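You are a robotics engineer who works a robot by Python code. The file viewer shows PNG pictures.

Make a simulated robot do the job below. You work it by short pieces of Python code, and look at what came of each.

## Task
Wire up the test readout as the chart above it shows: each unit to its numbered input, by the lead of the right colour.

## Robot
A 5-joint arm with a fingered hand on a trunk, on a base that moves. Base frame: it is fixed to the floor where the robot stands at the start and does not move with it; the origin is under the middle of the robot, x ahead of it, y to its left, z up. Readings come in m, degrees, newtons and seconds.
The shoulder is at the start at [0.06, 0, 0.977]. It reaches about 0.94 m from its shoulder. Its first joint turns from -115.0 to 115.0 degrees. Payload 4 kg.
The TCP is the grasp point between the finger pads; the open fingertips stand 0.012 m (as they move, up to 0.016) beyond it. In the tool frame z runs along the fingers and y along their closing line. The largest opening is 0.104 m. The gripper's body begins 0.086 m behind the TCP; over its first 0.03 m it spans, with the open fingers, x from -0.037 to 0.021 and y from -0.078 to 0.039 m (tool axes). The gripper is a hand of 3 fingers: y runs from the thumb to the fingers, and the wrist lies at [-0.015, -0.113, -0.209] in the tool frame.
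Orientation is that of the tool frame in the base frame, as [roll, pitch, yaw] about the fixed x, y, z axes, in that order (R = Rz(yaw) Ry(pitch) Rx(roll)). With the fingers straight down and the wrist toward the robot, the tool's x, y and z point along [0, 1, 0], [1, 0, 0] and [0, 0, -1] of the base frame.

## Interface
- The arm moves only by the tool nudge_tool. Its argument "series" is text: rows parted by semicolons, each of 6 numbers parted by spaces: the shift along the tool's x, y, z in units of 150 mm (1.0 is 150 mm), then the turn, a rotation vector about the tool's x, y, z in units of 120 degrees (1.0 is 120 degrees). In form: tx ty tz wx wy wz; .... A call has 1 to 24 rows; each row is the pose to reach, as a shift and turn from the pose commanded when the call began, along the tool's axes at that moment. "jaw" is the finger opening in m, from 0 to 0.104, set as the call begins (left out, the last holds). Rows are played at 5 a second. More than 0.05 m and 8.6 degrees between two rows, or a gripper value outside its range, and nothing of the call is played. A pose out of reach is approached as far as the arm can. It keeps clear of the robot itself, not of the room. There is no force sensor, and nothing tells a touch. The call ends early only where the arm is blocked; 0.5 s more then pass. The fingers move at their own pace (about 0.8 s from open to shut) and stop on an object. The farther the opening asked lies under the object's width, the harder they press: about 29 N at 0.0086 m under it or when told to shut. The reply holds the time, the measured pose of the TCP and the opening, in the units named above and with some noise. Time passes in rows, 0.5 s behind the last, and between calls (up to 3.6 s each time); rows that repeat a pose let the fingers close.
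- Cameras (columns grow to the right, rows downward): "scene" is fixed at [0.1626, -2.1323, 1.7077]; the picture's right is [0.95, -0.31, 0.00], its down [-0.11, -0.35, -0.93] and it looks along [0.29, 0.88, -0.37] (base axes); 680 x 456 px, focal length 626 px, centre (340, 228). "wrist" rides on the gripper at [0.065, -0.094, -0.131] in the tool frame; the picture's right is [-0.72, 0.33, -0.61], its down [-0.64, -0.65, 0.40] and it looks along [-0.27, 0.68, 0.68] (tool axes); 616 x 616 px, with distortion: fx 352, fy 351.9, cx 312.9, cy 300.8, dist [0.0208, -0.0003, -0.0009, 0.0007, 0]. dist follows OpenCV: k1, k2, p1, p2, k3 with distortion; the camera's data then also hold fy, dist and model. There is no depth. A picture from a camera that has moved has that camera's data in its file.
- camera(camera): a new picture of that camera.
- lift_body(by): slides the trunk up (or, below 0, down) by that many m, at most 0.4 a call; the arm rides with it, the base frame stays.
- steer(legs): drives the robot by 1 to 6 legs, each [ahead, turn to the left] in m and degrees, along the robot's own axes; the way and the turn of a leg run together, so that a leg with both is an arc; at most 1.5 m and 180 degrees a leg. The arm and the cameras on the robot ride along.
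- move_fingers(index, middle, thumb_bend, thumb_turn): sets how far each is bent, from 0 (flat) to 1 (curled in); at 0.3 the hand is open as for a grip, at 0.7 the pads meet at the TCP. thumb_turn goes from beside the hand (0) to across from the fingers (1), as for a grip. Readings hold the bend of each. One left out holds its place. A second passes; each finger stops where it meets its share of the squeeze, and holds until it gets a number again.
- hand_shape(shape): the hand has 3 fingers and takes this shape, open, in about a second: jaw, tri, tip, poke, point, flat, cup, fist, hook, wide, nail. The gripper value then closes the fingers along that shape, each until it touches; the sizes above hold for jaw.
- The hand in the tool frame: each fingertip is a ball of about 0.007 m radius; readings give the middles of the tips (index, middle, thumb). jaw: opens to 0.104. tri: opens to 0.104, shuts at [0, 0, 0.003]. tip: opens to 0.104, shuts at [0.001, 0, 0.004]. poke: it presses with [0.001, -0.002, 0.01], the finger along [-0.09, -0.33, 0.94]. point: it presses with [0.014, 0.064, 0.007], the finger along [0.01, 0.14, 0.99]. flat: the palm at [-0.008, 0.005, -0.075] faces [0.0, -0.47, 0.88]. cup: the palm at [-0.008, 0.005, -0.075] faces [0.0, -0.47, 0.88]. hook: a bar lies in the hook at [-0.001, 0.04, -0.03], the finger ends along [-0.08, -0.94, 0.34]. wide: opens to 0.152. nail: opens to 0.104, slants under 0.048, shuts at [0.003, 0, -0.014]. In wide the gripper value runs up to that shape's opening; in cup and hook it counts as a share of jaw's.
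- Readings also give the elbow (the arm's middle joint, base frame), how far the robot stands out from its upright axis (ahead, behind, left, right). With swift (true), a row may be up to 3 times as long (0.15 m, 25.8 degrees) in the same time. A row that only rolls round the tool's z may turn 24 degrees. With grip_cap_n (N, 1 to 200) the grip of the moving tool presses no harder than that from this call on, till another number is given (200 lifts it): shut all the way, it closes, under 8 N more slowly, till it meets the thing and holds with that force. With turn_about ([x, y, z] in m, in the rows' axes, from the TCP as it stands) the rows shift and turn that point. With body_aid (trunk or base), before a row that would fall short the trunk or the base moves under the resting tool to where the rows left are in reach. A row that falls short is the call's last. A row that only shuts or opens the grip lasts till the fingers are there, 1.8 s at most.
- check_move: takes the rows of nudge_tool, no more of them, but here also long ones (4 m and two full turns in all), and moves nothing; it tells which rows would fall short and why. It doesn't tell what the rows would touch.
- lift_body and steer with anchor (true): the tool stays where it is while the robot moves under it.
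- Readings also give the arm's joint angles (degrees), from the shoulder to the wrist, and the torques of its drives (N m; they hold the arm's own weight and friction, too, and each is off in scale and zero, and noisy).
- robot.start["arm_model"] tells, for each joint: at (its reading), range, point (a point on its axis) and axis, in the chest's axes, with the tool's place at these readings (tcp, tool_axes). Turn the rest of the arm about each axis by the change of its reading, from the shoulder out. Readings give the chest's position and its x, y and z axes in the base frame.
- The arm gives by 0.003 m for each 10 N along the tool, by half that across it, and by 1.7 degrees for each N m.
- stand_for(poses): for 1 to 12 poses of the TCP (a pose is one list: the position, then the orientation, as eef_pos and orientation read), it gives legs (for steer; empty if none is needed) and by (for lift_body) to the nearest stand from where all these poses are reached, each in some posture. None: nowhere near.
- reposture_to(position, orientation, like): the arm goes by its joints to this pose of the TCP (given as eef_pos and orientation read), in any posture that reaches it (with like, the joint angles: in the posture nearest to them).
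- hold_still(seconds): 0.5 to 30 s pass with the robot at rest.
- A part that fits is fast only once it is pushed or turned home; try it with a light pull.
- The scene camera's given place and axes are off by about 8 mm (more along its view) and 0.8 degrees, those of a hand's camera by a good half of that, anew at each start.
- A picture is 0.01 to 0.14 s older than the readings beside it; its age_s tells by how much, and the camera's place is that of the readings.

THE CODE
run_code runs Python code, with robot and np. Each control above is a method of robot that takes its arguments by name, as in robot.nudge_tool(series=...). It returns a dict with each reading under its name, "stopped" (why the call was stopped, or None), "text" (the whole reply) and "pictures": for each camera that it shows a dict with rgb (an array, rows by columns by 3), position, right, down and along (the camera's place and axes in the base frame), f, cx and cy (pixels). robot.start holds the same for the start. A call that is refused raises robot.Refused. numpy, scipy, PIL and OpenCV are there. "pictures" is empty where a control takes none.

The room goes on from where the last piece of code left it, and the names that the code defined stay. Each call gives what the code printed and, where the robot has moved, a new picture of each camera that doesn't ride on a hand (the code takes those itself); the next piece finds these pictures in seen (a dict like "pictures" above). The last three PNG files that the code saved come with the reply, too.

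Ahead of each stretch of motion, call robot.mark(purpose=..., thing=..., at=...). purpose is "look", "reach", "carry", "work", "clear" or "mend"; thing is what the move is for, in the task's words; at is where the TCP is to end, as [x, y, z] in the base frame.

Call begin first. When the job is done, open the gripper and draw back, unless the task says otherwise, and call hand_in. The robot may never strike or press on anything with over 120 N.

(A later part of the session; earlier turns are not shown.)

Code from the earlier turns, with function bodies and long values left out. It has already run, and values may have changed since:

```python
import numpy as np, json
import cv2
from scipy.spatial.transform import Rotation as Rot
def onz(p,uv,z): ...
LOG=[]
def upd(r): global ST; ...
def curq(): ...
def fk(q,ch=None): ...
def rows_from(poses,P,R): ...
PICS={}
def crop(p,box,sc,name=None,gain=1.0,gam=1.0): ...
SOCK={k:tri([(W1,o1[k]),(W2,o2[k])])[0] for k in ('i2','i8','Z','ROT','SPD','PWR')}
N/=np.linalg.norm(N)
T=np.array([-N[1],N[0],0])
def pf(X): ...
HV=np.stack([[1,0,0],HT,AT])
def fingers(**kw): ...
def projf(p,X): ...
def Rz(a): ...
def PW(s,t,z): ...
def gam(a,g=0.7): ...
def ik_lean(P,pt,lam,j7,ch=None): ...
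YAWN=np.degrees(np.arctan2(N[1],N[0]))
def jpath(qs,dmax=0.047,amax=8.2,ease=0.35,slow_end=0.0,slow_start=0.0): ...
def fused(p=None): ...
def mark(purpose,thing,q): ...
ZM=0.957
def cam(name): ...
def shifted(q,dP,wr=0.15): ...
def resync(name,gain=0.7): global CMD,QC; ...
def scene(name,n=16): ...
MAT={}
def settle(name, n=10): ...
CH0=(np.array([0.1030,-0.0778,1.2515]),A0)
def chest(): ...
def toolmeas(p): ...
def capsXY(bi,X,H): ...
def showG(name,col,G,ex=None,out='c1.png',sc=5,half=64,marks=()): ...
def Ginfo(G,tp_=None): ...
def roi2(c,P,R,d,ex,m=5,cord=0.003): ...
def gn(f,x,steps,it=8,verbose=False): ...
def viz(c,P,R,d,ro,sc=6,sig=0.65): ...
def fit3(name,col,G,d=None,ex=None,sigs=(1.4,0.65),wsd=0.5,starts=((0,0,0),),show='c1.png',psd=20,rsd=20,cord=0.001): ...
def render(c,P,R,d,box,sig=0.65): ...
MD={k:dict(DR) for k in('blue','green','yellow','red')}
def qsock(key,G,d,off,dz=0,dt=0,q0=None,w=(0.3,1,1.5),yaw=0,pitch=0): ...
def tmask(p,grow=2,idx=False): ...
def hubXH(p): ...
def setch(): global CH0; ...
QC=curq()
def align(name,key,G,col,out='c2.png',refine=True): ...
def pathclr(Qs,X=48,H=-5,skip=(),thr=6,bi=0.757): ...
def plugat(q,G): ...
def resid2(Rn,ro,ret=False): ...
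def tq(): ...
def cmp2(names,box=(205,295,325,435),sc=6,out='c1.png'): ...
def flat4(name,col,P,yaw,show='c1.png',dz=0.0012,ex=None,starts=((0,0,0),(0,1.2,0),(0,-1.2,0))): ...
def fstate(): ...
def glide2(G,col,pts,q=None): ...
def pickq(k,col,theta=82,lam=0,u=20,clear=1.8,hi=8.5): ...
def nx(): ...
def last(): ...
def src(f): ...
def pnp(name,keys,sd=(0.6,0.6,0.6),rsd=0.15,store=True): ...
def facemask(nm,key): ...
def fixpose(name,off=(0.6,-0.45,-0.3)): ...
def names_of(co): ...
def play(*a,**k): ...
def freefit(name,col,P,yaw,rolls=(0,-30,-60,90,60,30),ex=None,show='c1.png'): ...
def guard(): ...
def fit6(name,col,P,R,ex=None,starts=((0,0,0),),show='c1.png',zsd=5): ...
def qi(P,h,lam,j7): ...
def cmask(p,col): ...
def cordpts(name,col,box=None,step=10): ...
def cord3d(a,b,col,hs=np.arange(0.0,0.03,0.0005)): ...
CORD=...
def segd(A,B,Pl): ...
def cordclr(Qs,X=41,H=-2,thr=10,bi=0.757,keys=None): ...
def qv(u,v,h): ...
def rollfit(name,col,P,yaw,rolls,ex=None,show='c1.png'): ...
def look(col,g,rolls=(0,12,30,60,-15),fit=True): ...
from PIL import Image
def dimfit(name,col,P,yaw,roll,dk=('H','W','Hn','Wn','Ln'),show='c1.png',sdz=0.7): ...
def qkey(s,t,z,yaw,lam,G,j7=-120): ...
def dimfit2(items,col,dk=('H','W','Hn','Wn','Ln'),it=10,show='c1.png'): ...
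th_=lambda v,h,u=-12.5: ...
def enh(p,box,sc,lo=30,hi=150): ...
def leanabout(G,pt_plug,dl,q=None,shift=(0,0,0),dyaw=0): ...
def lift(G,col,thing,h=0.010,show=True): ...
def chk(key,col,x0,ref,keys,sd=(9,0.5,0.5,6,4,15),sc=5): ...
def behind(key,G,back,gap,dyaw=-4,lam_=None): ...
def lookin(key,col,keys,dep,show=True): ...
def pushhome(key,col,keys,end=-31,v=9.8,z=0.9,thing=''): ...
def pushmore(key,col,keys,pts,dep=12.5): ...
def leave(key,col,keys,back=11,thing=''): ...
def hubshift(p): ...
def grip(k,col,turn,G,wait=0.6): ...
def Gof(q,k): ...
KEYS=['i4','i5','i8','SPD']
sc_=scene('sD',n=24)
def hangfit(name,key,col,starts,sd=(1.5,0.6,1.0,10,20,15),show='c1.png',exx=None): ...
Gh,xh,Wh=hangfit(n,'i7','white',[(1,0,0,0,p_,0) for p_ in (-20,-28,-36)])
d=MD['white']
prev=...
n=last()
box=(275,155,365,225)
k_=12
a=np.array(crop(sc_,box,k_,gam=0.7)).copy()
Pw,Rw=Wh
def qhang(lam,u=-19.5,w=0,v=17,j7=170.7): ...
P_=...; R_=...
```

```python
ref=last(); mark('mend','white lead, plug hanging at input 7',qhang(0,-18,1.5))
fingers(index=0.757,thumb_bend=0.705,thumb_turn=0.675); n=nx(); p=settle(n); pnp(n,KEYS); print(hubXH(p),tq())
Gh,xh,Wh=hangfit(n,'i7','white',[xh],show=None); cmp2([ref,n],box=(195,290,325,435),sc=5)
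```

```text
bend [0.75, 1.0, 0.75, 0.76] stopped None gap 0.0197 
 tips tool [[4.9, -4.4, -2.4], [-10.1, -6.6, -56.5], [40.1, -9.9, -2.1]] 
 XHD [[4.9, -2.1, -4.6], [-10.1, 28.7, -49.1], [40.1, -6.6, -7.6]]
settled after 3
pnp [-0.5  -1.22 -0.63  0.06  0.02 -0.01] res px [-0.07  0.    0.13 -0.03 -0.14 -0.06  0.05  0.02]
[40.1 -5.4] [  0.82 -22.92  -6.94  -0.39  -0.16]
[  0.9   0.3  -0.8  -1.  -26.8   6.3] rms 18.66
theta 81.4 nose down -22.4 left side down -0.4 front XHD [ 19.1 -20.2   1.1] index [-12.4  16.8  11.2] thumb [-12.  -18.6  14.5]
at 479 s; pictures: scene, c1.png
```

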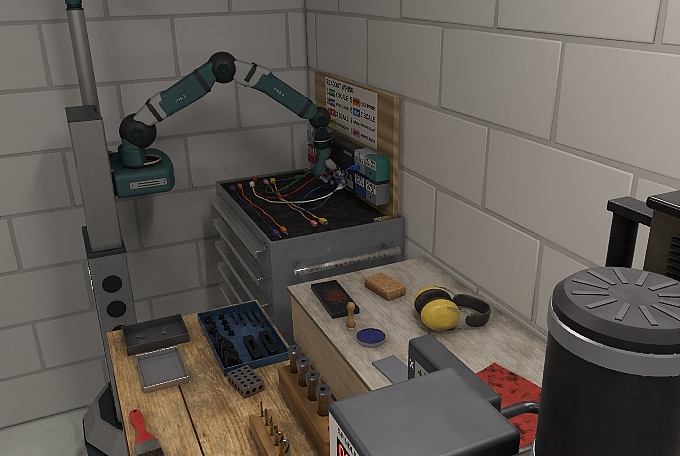

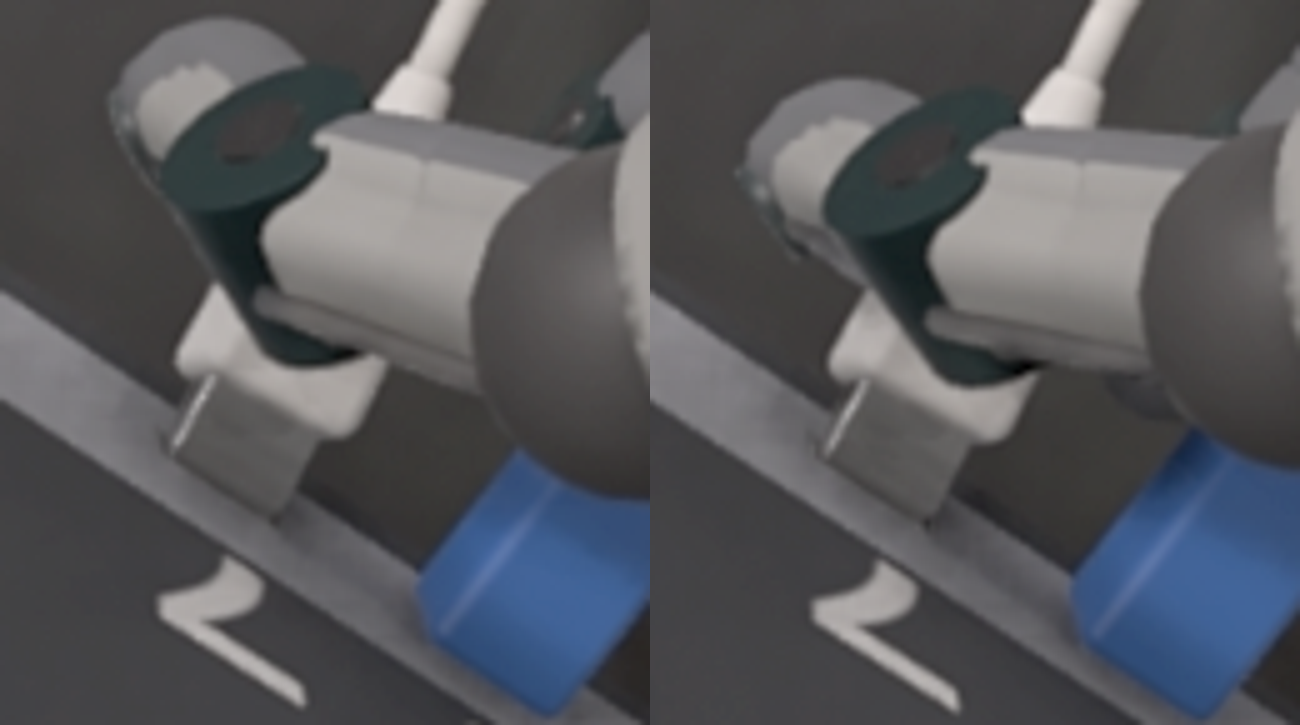

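```python
ref=last(); Pw,Rw=Wh; Pm,Rm=toolmeas(PICS[ref]); itn=HV.T@np.array([5.2,-1.3,-5.4])/1000
dP=Pw+Rw@np.array([-18.5,16.9,0.8])/1000-(Pm+Rm@itn); print((np.array([dP@N,dP@T,dP[2]])*1000).round(1))
play([shifted(QC,dP*f_) for f_ in (0.3,0.7,1)]); n=nx(); p=settle(n); pnp(n,KEYS); print(hubXH(p),tq())
Gh2,xh2,Wh2=hangfit(n,'i7','white',[xh],show=None); cmp2([ref,n],box=(195,290,325,435),sc=5)
```

```text
[  0.1   0.1 -12.8]
t 479.8 rows 3 stopped None | err mm [-0.5  0.   1.2] deg [ 0.   -0.07  0.08] | q [ 12.4  51.8  75.7  47.9 170.7] gap 0.0205
settled after 2
pnp [ 0.58 -1.2  -0.23 -0.1   0.01 -0.01] res px [-0.13  0.01  0.11 -0.04 -0.01  0.02 -0.02 -0.  ]
[41.2 -5.7] [  0.99 -22.49  -6.22  -0.36  -0.19]
[  0.3   0.5  -0.2  -4.8 -29.7   6. ] rms 17.05
theta 81.7 nose down -25.4 left side down 2.8 front XHD [ 19.1 -20.6 -11. ] index [-17.5  16.6   2. ] thumb [-16.2 -18.5   3.9]
at 480 s; pictures: scene, c1.png
```

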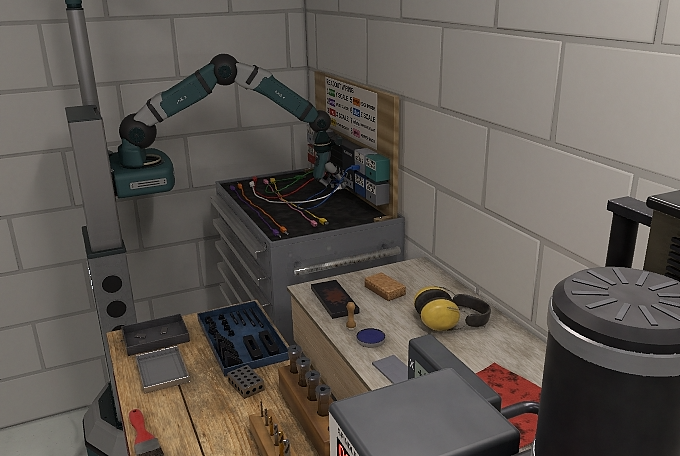

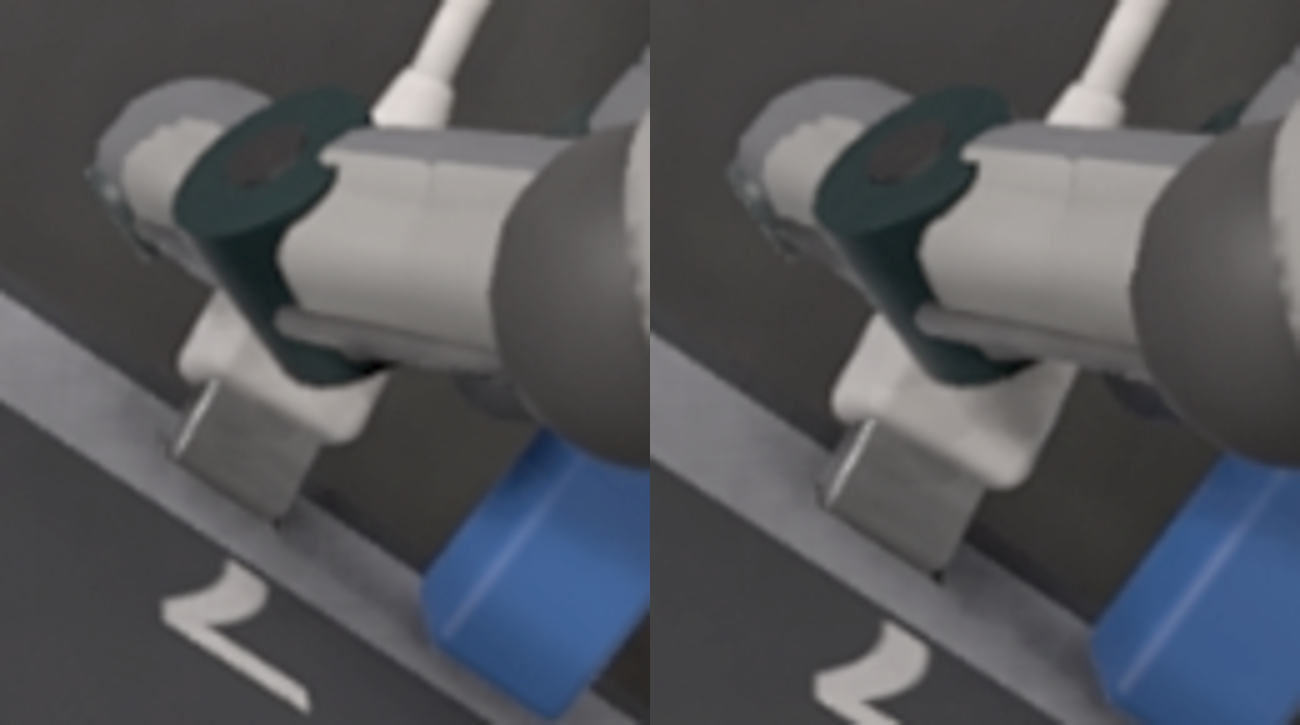

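```python
ref=last(); fingers(thumb_turn=0.785); n=nx(); p=settle(n); pnp(n,KEYS); print(hubXH(p),tq())
Gh3,xh3,Wh3=hangfit(n,'i7','white',[xh2],sd=(2,2,2,10,20,15),show='c2.png'); cmp2([ref,n],box=(195,290,325,435),sc=5)
```

```text
bend [0.75, 1.0, 0.67, 0.8] stopped None gap 0.015 
 tips tool [[4.1, -5.2, -4.7], [-10.2, -7.5, -58.2], [34.2, -7.7, -2.9]] 
 XHD [[4.1, -1.3, -6.9], [-10.2, 29.0, -51.0], [34.2, -4.4, -7.0]]
settled after 10
pnp [-0.01 -0.8  -0.59 -0.02  0.01  0.07] res px [-0.13 -0.01  0.17 -0.03 -0.09 -0.02  0.01  0.03]
[33.8 -4.6] [ -0.08 -21.94  -7.06  -0.32  -0.27]
[ -1.9   2.6  -7.2  -9.1 -20.8   6.2] rms 15.03
theta 81.3 nose down -16.5 left side down 7.3 front XHD [ 17.6 -17.7  -4.8] index [-13.   14.9   8.1] thumb [-14.4 -15.1   4.6]
at 482 s; pictures: scene, c2.png, c1.png
```

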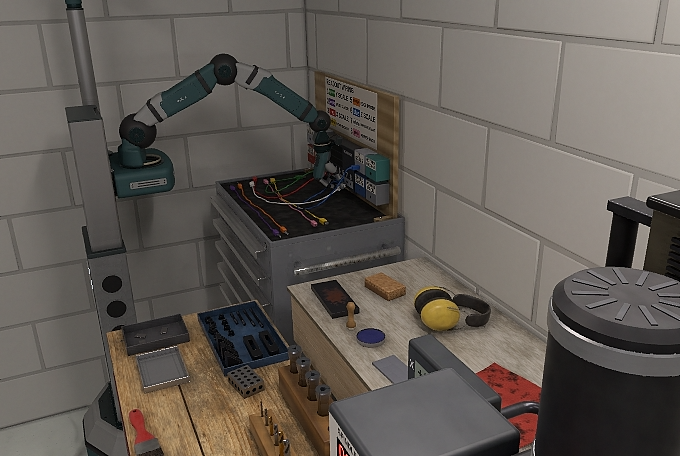

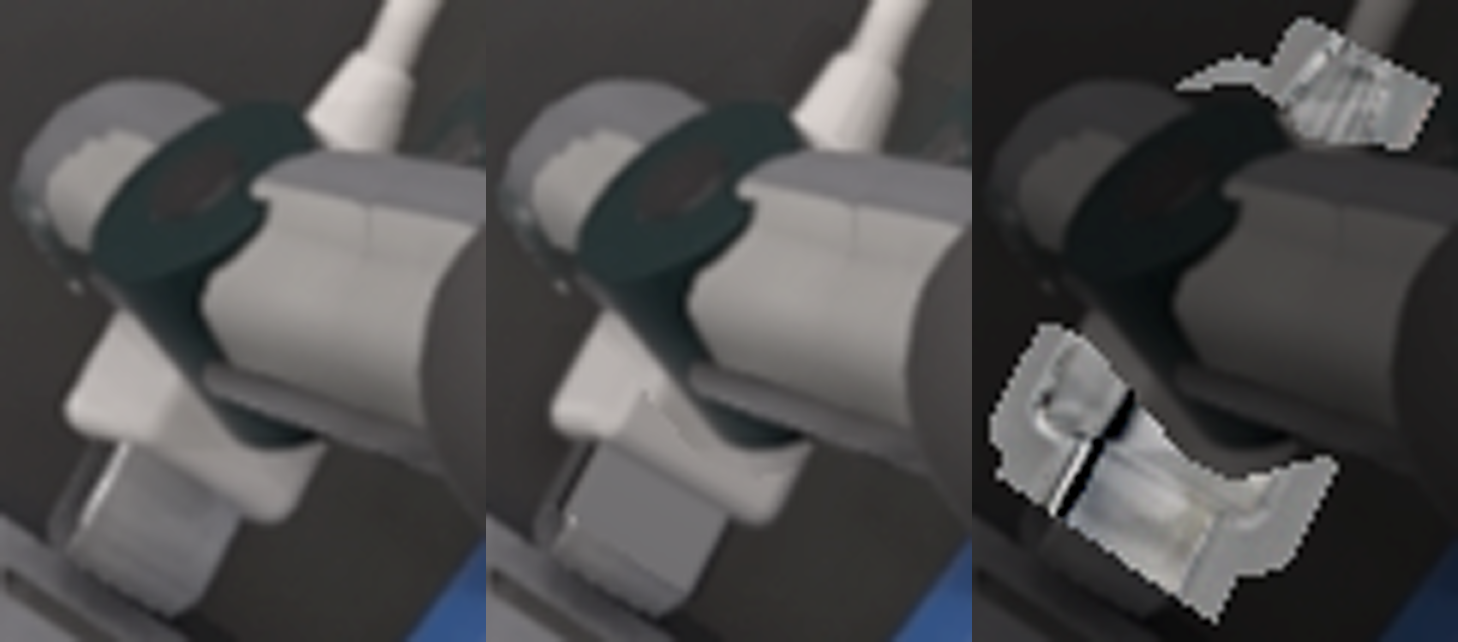

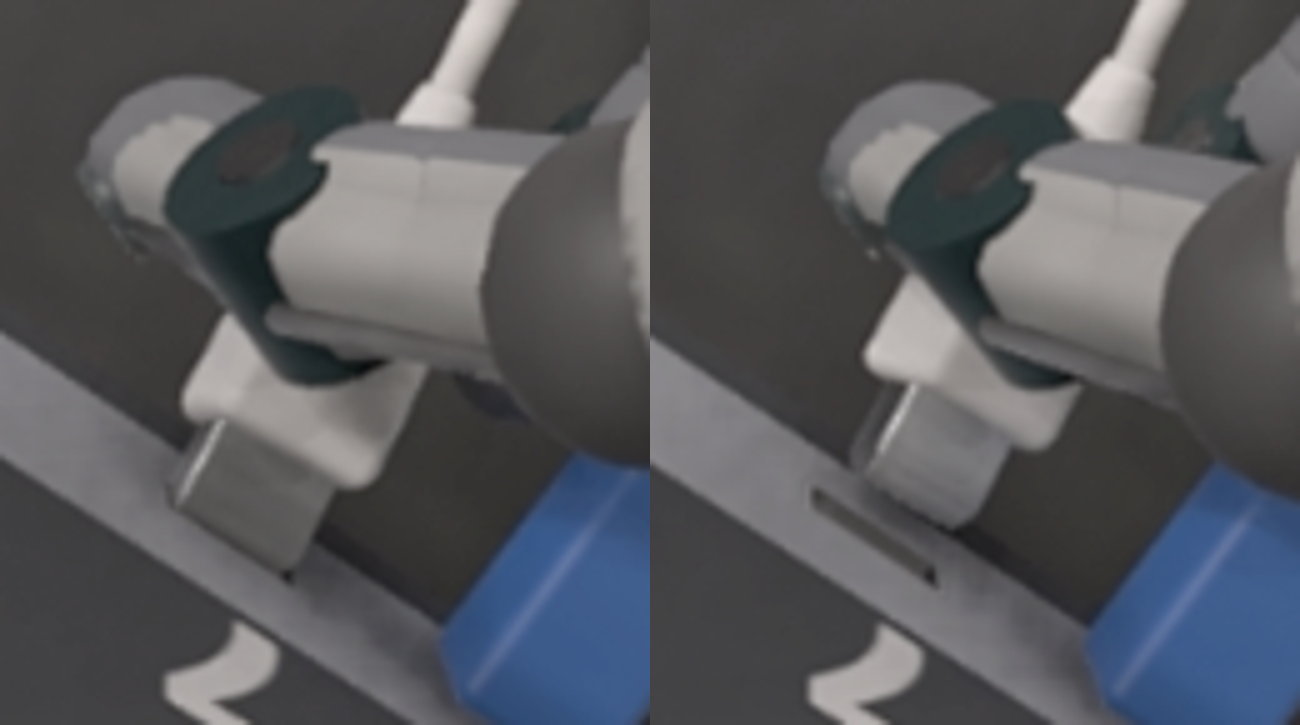

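```python
def facem(nm,key,top=-0.006):
    c=cam(nm); S=SOCK[key]; Q=np.array([S+a*T+[0,0,b] for a,b in((-.04,top),(.04,top),(.04,.06),(-.04,.06))]); M=np.zeros((616,616),np.uint8); cv2.fillPoly(M,[np.round(projf(c,Q)).astype(np.int32)],1); return M
n=last(); ex=tmask(PICS[n],1)|facem(n,'i7',-0.009)
G=fit3(n,'white',Gh3,ex=ex,starts=((0,0,0),(5,0,0),(-5,0,0),(0,-6,0),(0,6,0)),show='c1.png',wsd=6); align(n,'i7',G,'white','c2.png')
sc_=scene('sE',n=24); a=np.array(crop(sc_,(305,160,365,205),18,gam=0.7)).copy(); Pt,Rt=toolmeas(PICS[n]); Wh=(Pt+Rt@G[0],Rt@G[1])
for e_ in [((-d['L'],y_,z_),(0,y_,z_)) for y_ in (-d['W']/2,) for z_ in (-d['H']/2,d['H']/2)]+[((-.08,0,0),(d['Ln'],0,0))]:
    uv=(projf(sc_,np.array([Wh[0]+Wh[1]@np.array(v) for v in e_]))+0.5-[305,160])*18; cv2.line(a,tuple(uv[0].astype(int).tolist()),tuple(uv[1].astype(int).tolist()),(0,255,255),1)
Image.fromarray(a).save('c3.png')
```

```text
fit3 [-0.6  1.3 -3.6 -9.2  0.9  0.3] sd [0.1 0.2 0.5 0.7 0.6 0.2] rms 13.61 [(np.float64(13.61), [-9.5, 0.8, 0.2]), (np.float64(13.62), [-9.4, 1.3, 0.3]), (np.float64(13.62), [-8.6, 1.4, 0.5]), (np.float64(13.63), [-8.6, 1.7, 0.5])]
theta 81.2 nose down -15.5 left side down 16.3 front XHD [ 16.7 -18.1  -0.8] index [-12.5  11.5  13.8] thumb [-14.  -17.6   5.5]
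tip - socket (s,t,z) mm [ -0.9   3.3 -12. ] plug ypr [  6.4 -19.9 -18.4]
at 482 s; pictures: c1.png, c2.png, c3.png
```

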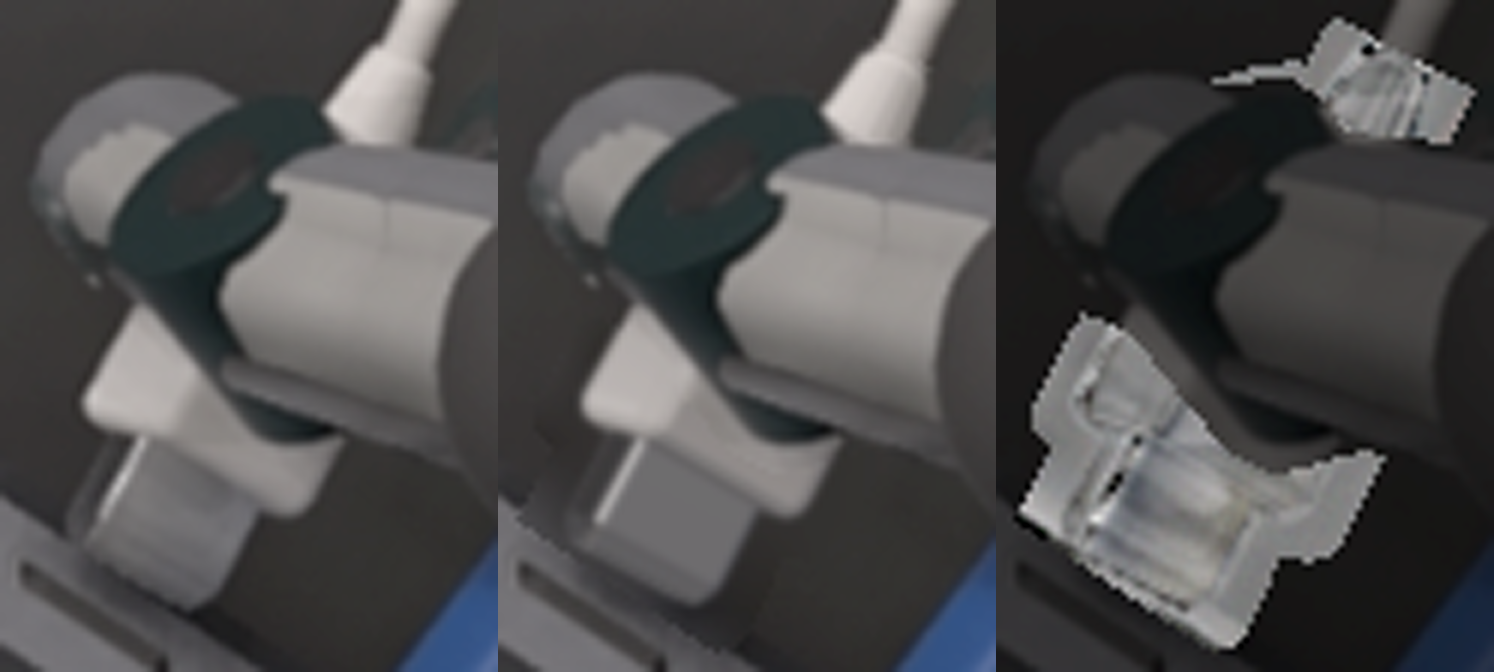

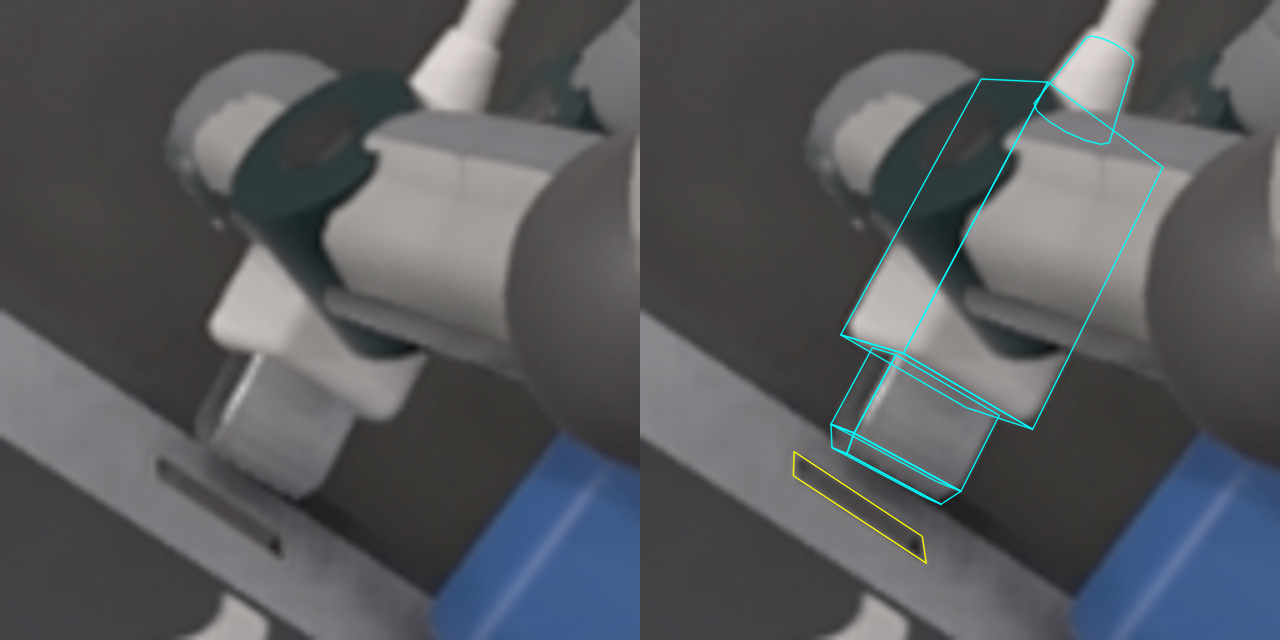

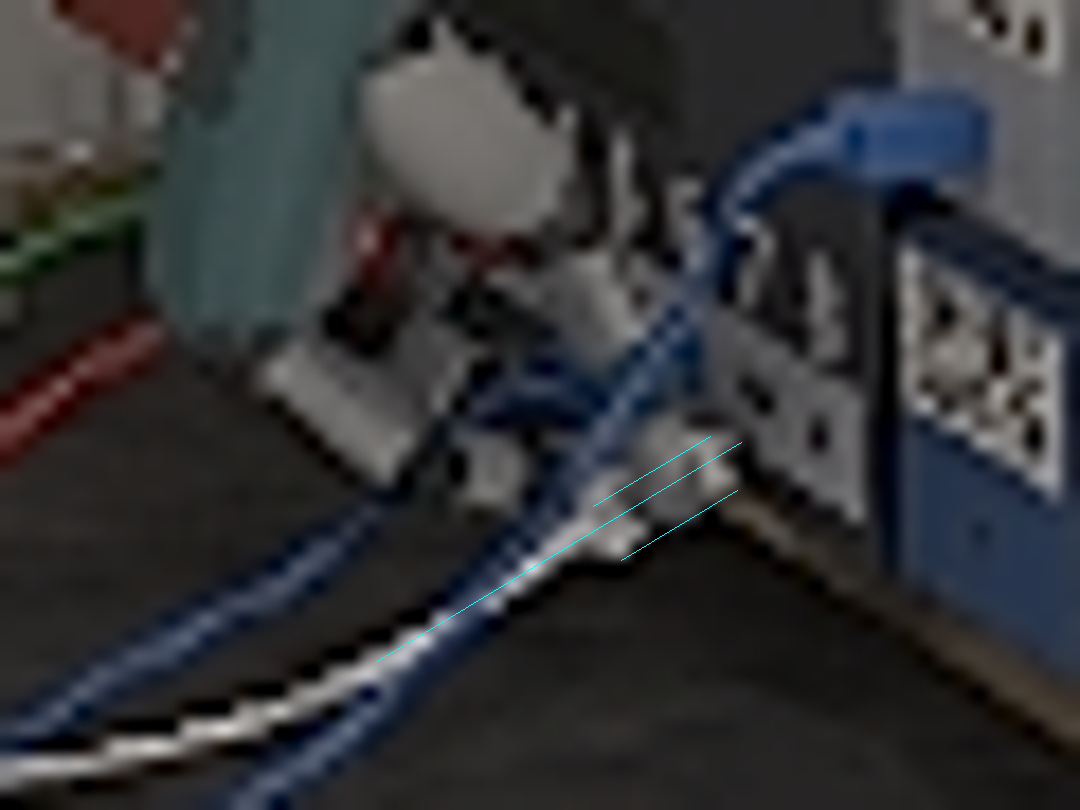

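```python
n=last(); resync(n); it0=pf(fk(QC)[0]+fk(QC)[1]@itn); print(it0,it0[2]-ZM,180-QC[1:4].sum())
def qit(s,t,h,lam,j7): return ik_lean(PW(s,t,ZM+h),itn,lam,j7)[0]
qs=[QC,qit(it0[0]-.010,it0[1]-.012,it0[2]-ZM-.004,4.5,170),qit(it0[0]-.028,it0[1]-.030,0.034,3.5,166),qit(-.066,-.242,0.016,3,163)]
Qs=jpath(qs,dmax=0.012,slow_start=0.006,slow_end=0.005); print(len(Qs),pathclr(Qs,34,-4,skip=('whiteR',),thr=6),cordclr(Qs,41,-5,thr=8),plugat(Qs[-1],G))
ref=n; mark('mend','white lead, plug set down for a new grip',Qs[-1]); play(Qs); n=nx(); p=settle(n); print(fstate(),hubXH(p),tq()); cmp2([ref,n],box=(170,270,340,450),sc=4)
```

```text
[-0.0255 -0.2059  1.0178] 0.057895860326651505 4.538152460164355
8 [(-2.2, 'mid2', 'boot i6', 0), (4.9, 'idx1', 'in i6', 0)] [(-10.0, 'mid3', 'blue i6', 0), (-9.7, 'mid2', 'blue i6', 0)] (array([-0.0489, -0.2535,  0.9723]), array([  9.5, -18.2, -18.3]))
t 483.6 rows 8 stopped None | err mm [-0.7 -0.8  0.3] deg [-0.02 -0.36 -0.13] | q [ 17.   52.3  82.9  41.4 163.2] gap 0.0125
([0.75, 1.0, 0.77, 0.8], [[4.9, -1.7, -4.7], [31.5, -0.6, -2.2]]) [32.4 -3.7] [  1.23 -23.17  -6.22  -0.38  -0.18]
at 484 s; pictures: scene, c1.png
```

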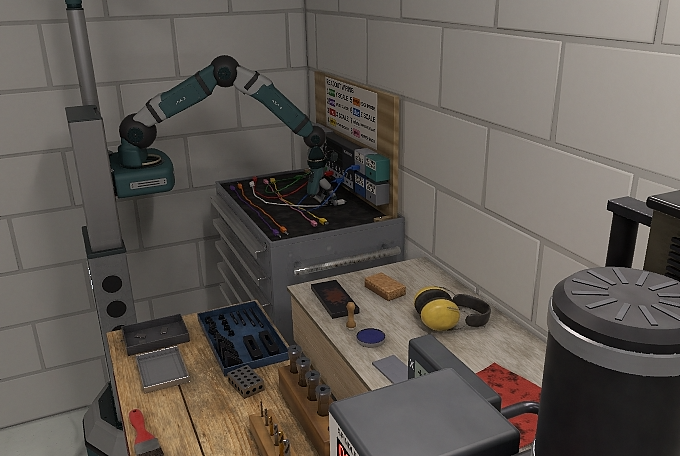

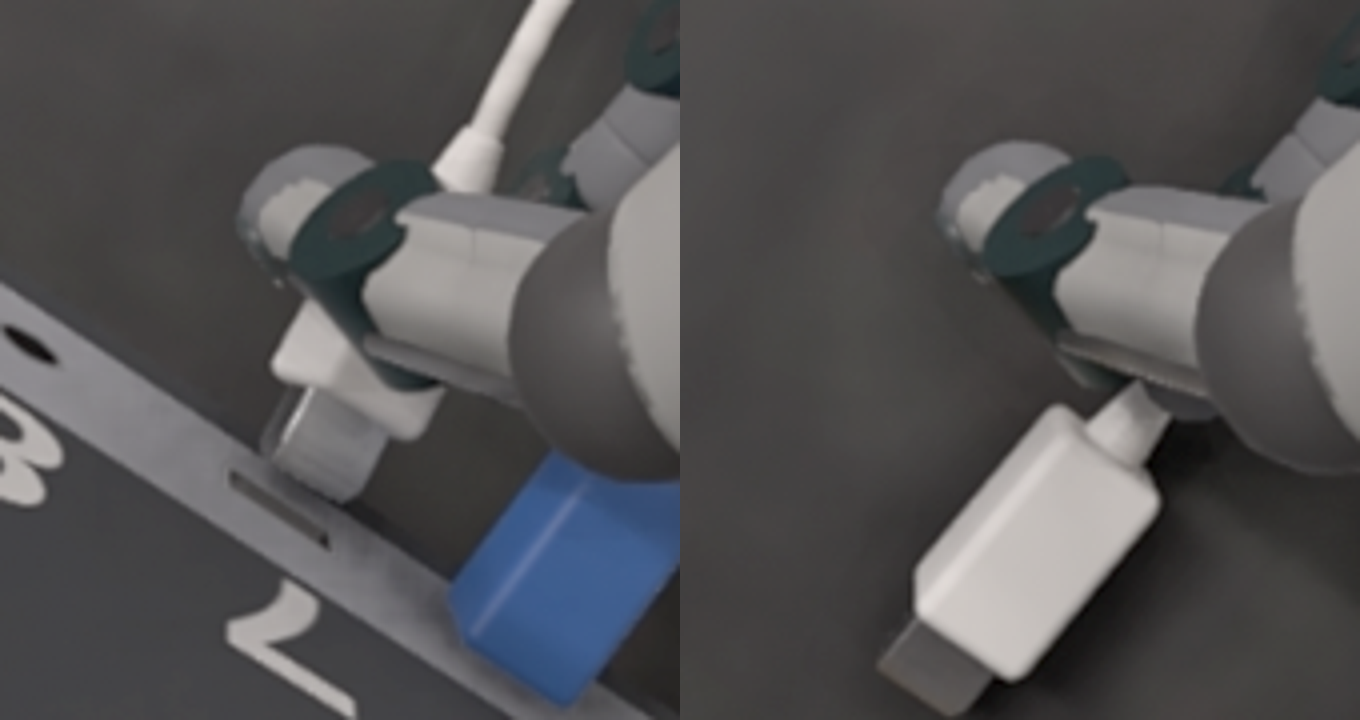

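```python
n=last(); c=cam(n); Image.fromarray(gam(PICS[n]['rgb'],0.7)).save('c1.png')
a=onz(c,(170+(965-680)/4,270+640/4),ZM+0.011); b=onz(c,(170+(1110-680)/4,270+462/4),ZM+0.011); y0=np.degrees(np.arctan2(*(a-b)[[1,0]])); print(pf(a),y0-YAWN)
G,MAT['whiteR']=flat4(n,'white',np.array([a[0],a[1],ZM+0.0072]),y0,show='c2.png')
sc_=scene('sF'); crop(sc_,(285,155,385,225),11,'c3.png',gam=0.7)
```

```text
[-0.0237 -0.2392  0.9709] 1.043530700716139
flat [-0.023 -0.239] yaw 0.8 moved [0.8 0.2] -0.2 rms 9.7
theta 89.2 nose down 3.2 left side down -1.0 front XHD [  2.4 -44.2   6. ] index [-43.1  -1.8   8.3] thumb [-44.5 -28.4   6.2]
at 484 s; pictures: c1.png, c2.png, c3.png
```

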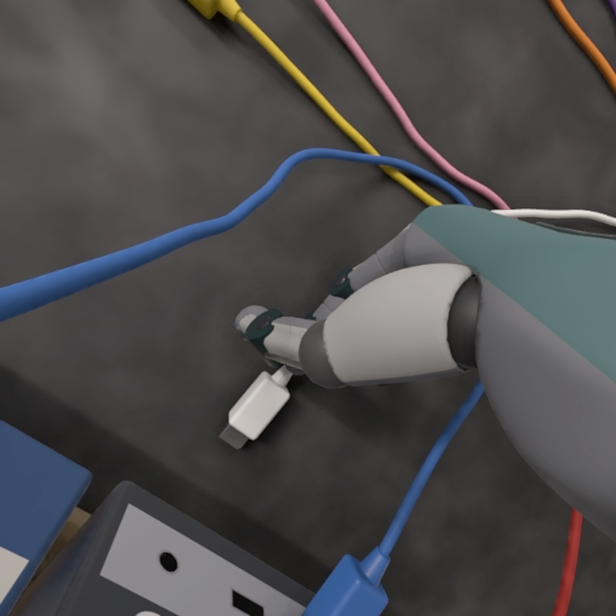

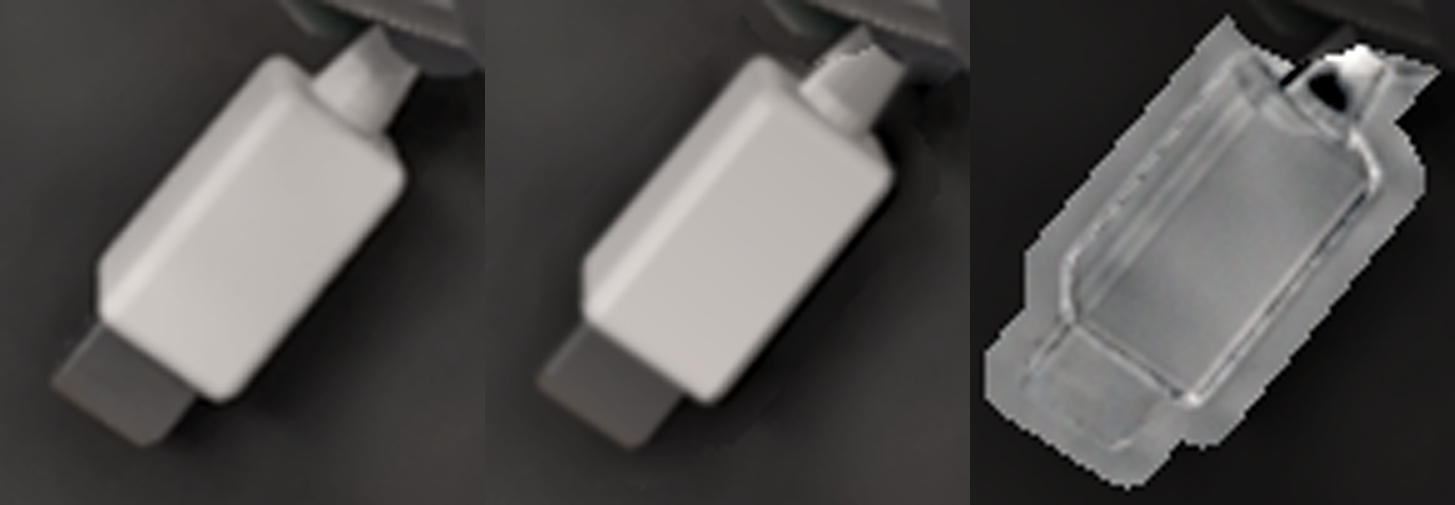

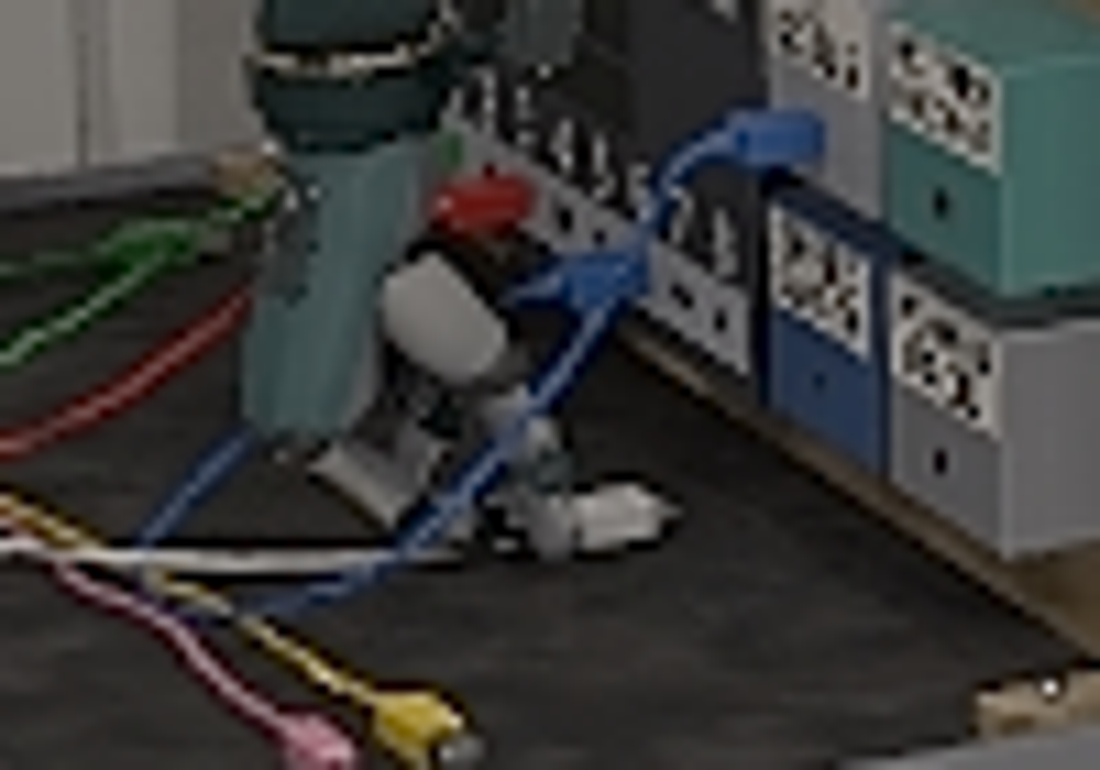

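```python
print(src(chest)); CHA=CH0
def withbase(dt,ds=0,dz=0):
    global CH0
    CH0=(CHA[0]+dt*T+ds*N+[0,0,dz],CHA[1])
def Gnom(theta,pitch=2,col='white'):
    "nominal key grip"
    th=np.radians(theta); u=np.array([-np.cos(th),-np.sin(th),0]); v=np.array([-np.sin(th),np.cos(th),0]); R=HV.T@np.stack([u,v,[0,0,-1]],1)@Rot.from_euler('y',pitch,degrees=True).as_matrix()
    return (itn-R@np.array([-19.5,MD[col]['W']*500+6,1.5])/1000,R)
Ginfo(Gnom(79))
for dt in (-0.128,-0.15):
    withbase(dt); print('base dt',dt,pf(CH0[0]))
    for th in (74,77):
        q=pickq('whiteR','white',th,3,19.5,1.3,8.6); G_=Gof(q,'whiteR'); u=HV@G_[1][:,0]; print(' pick',th,q.round(1),round(np.degrees(np.arctan2(-u[1],-u[0])),1),[a for a in pathclr([q],41,-7,thr=9) if 'white' not in a[2] and a[2]!='mat'],cordclr([q],41,-7,thr=6))
    for key,col,j7 in (('i7','white',-165),('i4','yellow',-165),('HND','white',-150),('Y','green',-150),('X','red',-140),('ROT','yellow',165)):
        q,e=qsock(key,Gnom(79,5,col),MD[col],-0.008,q0=[0,50,70,55,j7]); print(' ',key,q.round(1),'lam %.1f'%(180-q[1:4].sum()),e)
CH0=CHA
```

```text
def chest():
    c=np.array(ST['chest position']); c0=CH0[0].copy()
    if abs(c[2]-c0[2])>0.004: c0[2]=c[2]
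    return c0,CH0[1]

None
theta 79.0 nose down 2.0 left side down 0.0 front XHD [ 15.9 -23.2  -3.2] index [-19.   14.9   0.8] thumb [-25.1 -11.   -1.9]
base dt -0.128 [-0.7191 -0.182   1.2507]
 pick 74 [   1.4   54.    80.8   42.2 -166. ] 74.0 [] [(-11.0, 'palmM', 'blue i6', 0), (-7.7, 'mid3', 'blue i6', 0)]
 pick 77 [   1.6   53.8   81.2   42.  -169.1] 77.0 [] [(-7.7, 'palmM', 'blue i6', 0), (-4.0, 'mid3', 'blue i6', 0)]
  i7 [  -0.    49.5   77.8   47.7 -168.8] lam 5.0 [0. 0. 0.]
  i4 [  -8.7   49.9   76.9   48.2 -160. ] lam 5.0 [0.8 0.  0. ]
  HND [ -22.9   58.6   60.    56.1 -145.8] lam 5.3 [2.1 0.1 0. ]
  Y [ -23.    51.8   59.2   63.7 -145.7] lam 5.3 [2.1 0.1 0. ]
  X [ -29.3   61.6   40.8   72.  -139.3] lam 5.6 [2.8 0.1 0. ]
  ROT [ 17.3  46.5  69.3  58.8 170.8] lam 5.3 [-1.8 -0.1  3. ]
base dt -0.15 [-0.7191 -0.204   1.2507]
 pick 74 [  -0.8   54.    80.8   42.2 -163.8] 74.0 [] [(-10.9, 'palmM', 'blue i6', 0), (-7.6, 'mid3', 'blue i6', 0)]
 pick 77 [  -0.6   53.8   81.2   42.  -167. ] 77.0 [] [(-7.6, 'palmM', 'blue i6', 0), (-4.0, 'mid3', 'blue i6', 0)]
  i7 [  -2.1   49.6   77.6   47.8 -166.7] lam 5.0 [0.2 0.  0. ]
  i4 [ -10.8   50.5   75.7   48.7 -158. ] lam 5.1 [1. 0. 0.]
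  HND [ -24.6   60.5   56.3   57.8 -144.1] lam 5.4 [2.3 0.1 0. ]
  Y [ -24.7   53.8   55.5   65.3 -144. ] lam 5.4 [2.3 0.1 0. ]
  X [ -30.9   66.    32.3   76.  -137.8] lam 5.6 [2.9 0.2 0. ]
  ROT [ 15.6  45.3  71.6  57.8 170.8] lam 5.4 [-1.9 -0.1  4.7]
at 484 s; pictures: none, as the robot has not moved
```

```python
c=cam('w241')
for uv,z in (((181,63),0),((165,30),0.45),((148,150),0.45),((10,40),0.45),((272,155),0.1)): print(uv,pf(onz(c,uv,z)).round(3))
print([ (l['time_s'],(pf(np.array(l['chest position']))[:2]).round(3).tolist()) for i,l in enumerate(LOG) if i==0 or np.linalg.norm(np.array(l['chest position'])-LOG[i-1]['chest position'])>0.02])
resync(last()); 
qs=[QC,qit(-.078,-.246,0.05,3,163),qit(-.11,-.24,0.12,1,160),qit(-.17,-.20,0.20,0,120),qit(-.20,-.12,0.215,0,-20),qit(-.20,-.09,0.21,0,-166)]
Qs=jpath(qs,dmax=0.04,amax=8.4,slow_start=0.012); print(len(Qs),pathclr(Qs,41,-7,skip=('whiteR',),thr=15),cordclr(Qs,41,-7,thr=15))
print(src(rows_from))
```

```text
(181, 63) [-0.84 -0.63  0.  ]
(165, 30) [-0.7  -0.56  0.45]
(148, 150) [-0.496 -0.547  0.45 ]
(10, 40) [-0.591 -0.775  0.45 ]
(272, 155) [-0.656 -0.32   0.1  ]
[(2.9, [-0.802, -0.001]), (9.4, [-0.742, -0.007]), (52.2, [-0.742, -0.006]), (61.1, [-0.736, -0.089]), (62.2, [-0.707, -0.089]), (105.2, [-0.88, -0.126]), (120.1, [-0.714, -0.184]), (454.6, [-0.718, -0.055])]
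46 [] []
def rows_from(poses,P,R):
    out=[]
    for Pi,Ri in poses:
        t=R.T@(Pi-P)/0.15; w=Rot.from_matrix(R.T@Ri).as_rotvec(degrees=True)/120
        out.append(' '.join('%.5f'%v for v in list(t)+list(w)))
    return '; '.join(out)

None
at 484 s; pictures: none, as the robot has not moved
```

```python
qs=[QC,qit(-.078,-.246,0.05,3,163),qit(-.11,-.235,0.12,1,156),qit(-.16,-.16,0.19,0,100),qit(-.20,-.04,0.215,0,0)]
Qs=jpath(qs,dmax=0.04,amax=8.4,slow_start=0.012); print(len(Qs),pathclr(Qs,41,-7,skip=('whiteR',),thr=15),cordclr(Qs,41,-7,thr=15))
mark('mend','white lead, stand for a square grip',Qs[-1]); fingers(thumb_bend=0.695,thumb_turn=0.68); play(Qs)
r=upd(robot.steer(legs=[[-0.368,0],[0.2,-38],[0.2,38]])); print(r['stopped'],r['time_s'],r['robot x, y, heading'],pf(np.array(r['chest position'])))
ILOG=len(LOG)-1
for _ in range(3): upd(robot.hold_still(seconds=0.5))
print(setch(),curq()); CMD=fk(QC); print(pf(CH0[0]),(fused()[0]-CMD[0]).round(4))
n=nx(); p=settle(n); Image.fromarray(gam(p['rgb'],0.7)).save('c1.png')
```

```text
25 [] []
bend [0.75, 1.0, 0.69, 0.75] stopped None gap 0.0201 
 tips tool [[4.9, -4.2, -2.7], [-10.9, -6.8, -58.3], [39.1, -10.8, -2.6]] 
 XHD [[4.9, -1.7, -4.7], [-10.9, 29.7, -50.7], [39.1, -7.1, -8.6]]
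t 487.9 rows 13 stopped None | err mm [-0.6 -1.2  0.9] deg [0.11 0.21 0.35] | q [ 14.6  23.3 100.6  57.4  82.5] gap 0.0197
t 490.7 rows 12 stopped None | err mm [ 0.8 -0.5  0.4] deg [-0.02  0.15  0.17] | q [ 1.1 23.4 96.  60.7 -0.2] gap 0.0197
None 496.8 [0.1056, -0.1726, 6.4] [-0.7159 -0.1831  1.251 ]
(array([ 0.1052, -0.1726,  1.251 ]), np.float64(6.36)) [ 1.1 23.4 96.1 60.7 -0.2]
[-0.7158 -0.183   1.251 ] [-0.0002 -0.0004 -0.0001]
at 498 s; pictures: scene, c1.png
```

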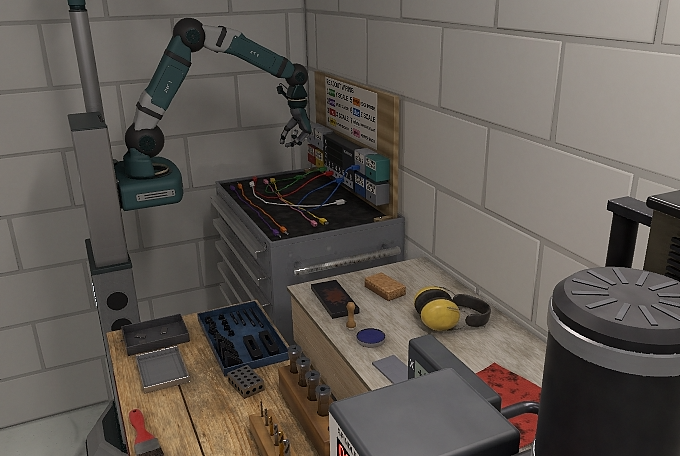

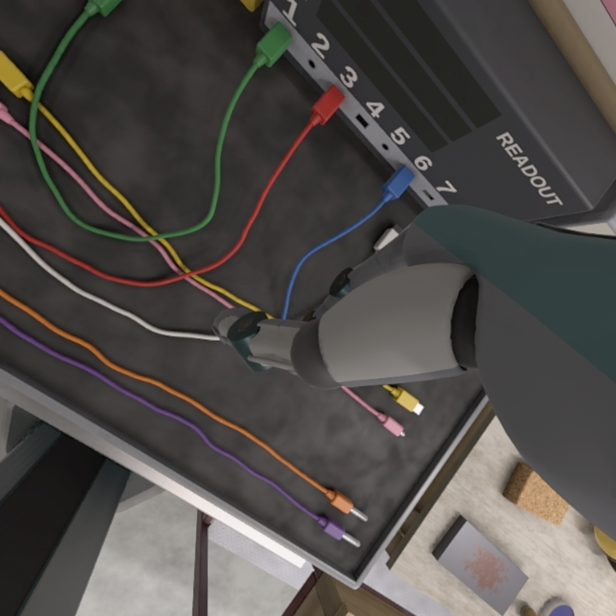

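```python
n=last(); pnp(n,['i2','i4','i5','i7'],sd=(3,3,3),rsd=0.3,store=False)
sc_=scene('sG'); crop(sc_,(205,120,405,250),6,'c1.png',gam=0.7); c=cam(n)
# triangulate the blue cord's leg from input 6: wrist pixels against the scene picture
def tri_cord(c,pts,sc_,colf,hs=np.arange(0,0.16,0.001)):
    I=sc_['rgb'].astype(np.float32); S=cv2.GaussianBlur(colf(I),(0,0),0.6); out=[]
    for uv in pts:
        X=np.array([onz(c,uv,ZM+h) for h in hs]); u=projf(sc_,X).astype(np.float32); v=cv2.remap(S,u[None,:,0],u[None,:,1],cv2.INTER_LINEAR)[0]
        pk=[i for i in range(1,len(v)-1) if v[i]>=v[i-1] and v[i]>v[i+1] and v[i]>0.4*v.max()]; print(uv,[(pf(X[i])*1000).round(0).astype(int).tolist() for i in pk]); out.append([X[i] for i in pk])
    return out
_=tri_cord(c,[(380,205),(355,225),(330,241),(306,257),(293,280),(287,312)],sc_,lambda I:I[...,2]-I[...,0],hs=np.arange(0,0.075,0.001))
resync(n); qg=pickq('whiteR','white',76,3,19.5,1.3,8.6); qh=shifted(qg,[0,0,0.026])
qs=[QC,qit(-.15,-.20,0.17,0,-100),qit(-.085,-.238,0.10,2,-160),qh]; Qs=jpath(qs,dmax=0.035,amax=8.4,slow_end=0.012); print(qg.round(1),len(Qs),pathclr(Qs,41,-7,thr=12),cordclr(Qs,41,-7,thr=10))
```

```text
pnp [ 0.19 -0.33  0.01  0.06  0.   -0.  ] res px [-0.04 -0.    0.06 -0.02  0.03  0.05 -0.05 -0.03]
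(380, 205) [[-29, -197, 1003], [-41, -191, 1027]]
(355, 225) [[-53, -196, 977], [-68, -187, 1016]]
(330, 241) [[-94, -180, 1006]]
(306, 257) [[-119, -174, 994]]
(293, 280) [[-143, -181, 984]]
(287, 312) [[-172, -200, 972]]
[   1.3   53.5   82.    41.5 -168. ] 23 [(4.8, 'mid2', 'boot i6', 22)] [(-5.2, 'mid3', 'blue i6', 22), (3.5, 'mid2', 'blue i6', 21)]
at 498 s; pictures: c1.png
```

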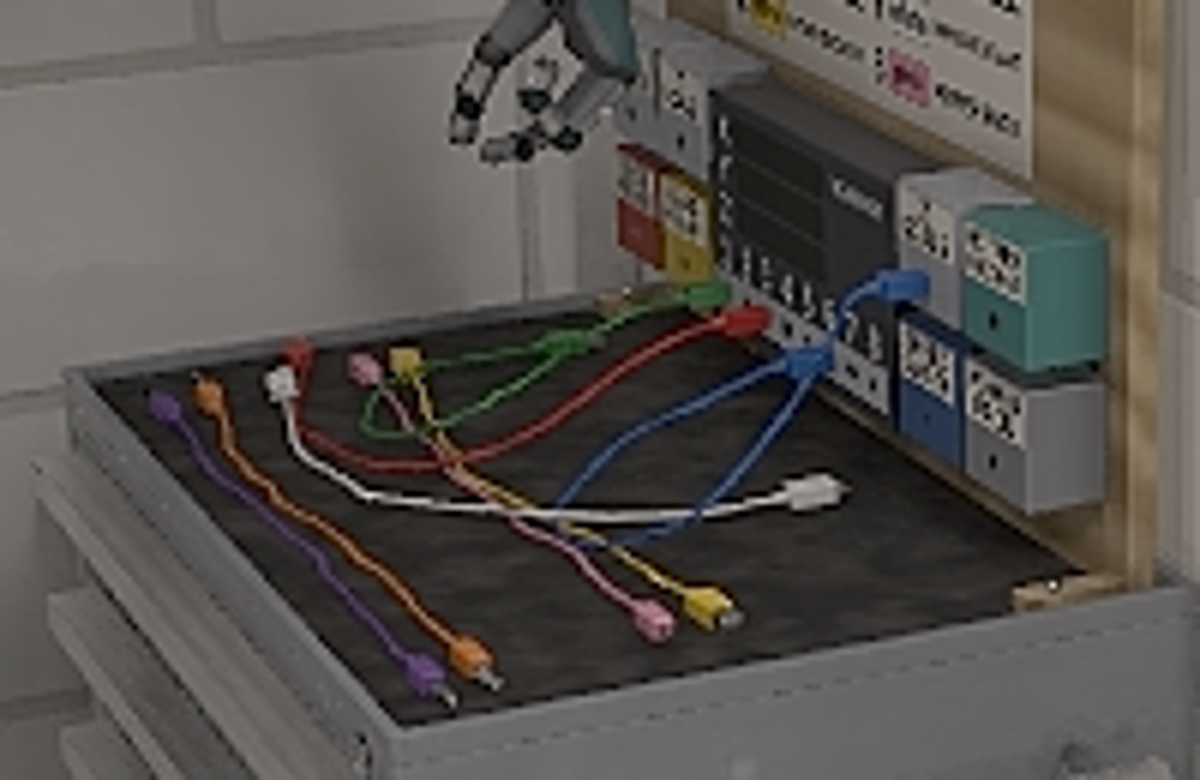

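```python
CORD['blue i6']=np.array([PW(*(np.array(a)/1000)) for a in [(-37,-190,1030),(-44,-190,1027),(-68,-187,1016),(-94,-180,1006),(-119,-174,994),(-143,-181,984),(-172,-200,972),(-188,-225,966)]])
print(pf(fk(qh)[0]+fk(qh)[1]@itn))
qs=[QC,qit(-.15,-.205,0.17,0,-100),qit(-.08,-.238,0.095,2,-160),qit(-.052,-.232,0.052,3,-168),qh]; Qs=jpath(qs,dmax=0.035,amax=8.4,slow_end=0.010); print(len(Qs),pathclr(Qs,41,-7,thr=12),cordclr(Qs,41,-7,thr=10),cordclr([qg],41,-7))
mark('reach','white lead, plug for input 7',qg); play(Qs)
n=nx(); p=settle(n); G,m=flat4(n,'white',*MAT['whiteR'],show='c2.png'); print(hubXH(p),fstate()); crop(p,(120,230,420,530),3,'c1.png',gam=0.65)
```

```text
[-0.0427 -0.2231  0.9945]
23 [(4.8, 'mid2', 'boot i6', 22)] [(-4.5, 'mid3', 'blue i6', 22), (-0.1, 'mid2', 'blue i6', 22)] [(-4.4, 'mid3', 'blue i6', 0), (-2.4, 'palmM', 'blue i6', 0)]
t 504.0 rows 23 stopped None | err mm [ 0.  -1.4 -1.4] deg [-0.01  0.12 -0.09] | q [   1.5   50.7   82.5   43.9 -168. ] gap 0.0196
flat [-0.0218 -0.2398] yaw 1.6 moved [ 1.1 -0.8] 0.8 rms 15.0
theta 75.1 nose down 2.9 left side down -0.1 front XHD [ 15.8 -23.6  21.4] index [-19.6  16.2  25.1] thumb [-23.5 -18.2  28.9]
[40.6 -7.3] ([0.75, 1.0, 0.42, 0.76], [[4.9, -1.7, -4.7], [39.1, -7.1, -8.6]])
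at 504 s; pictures: scene, c2.png, c1.png
```

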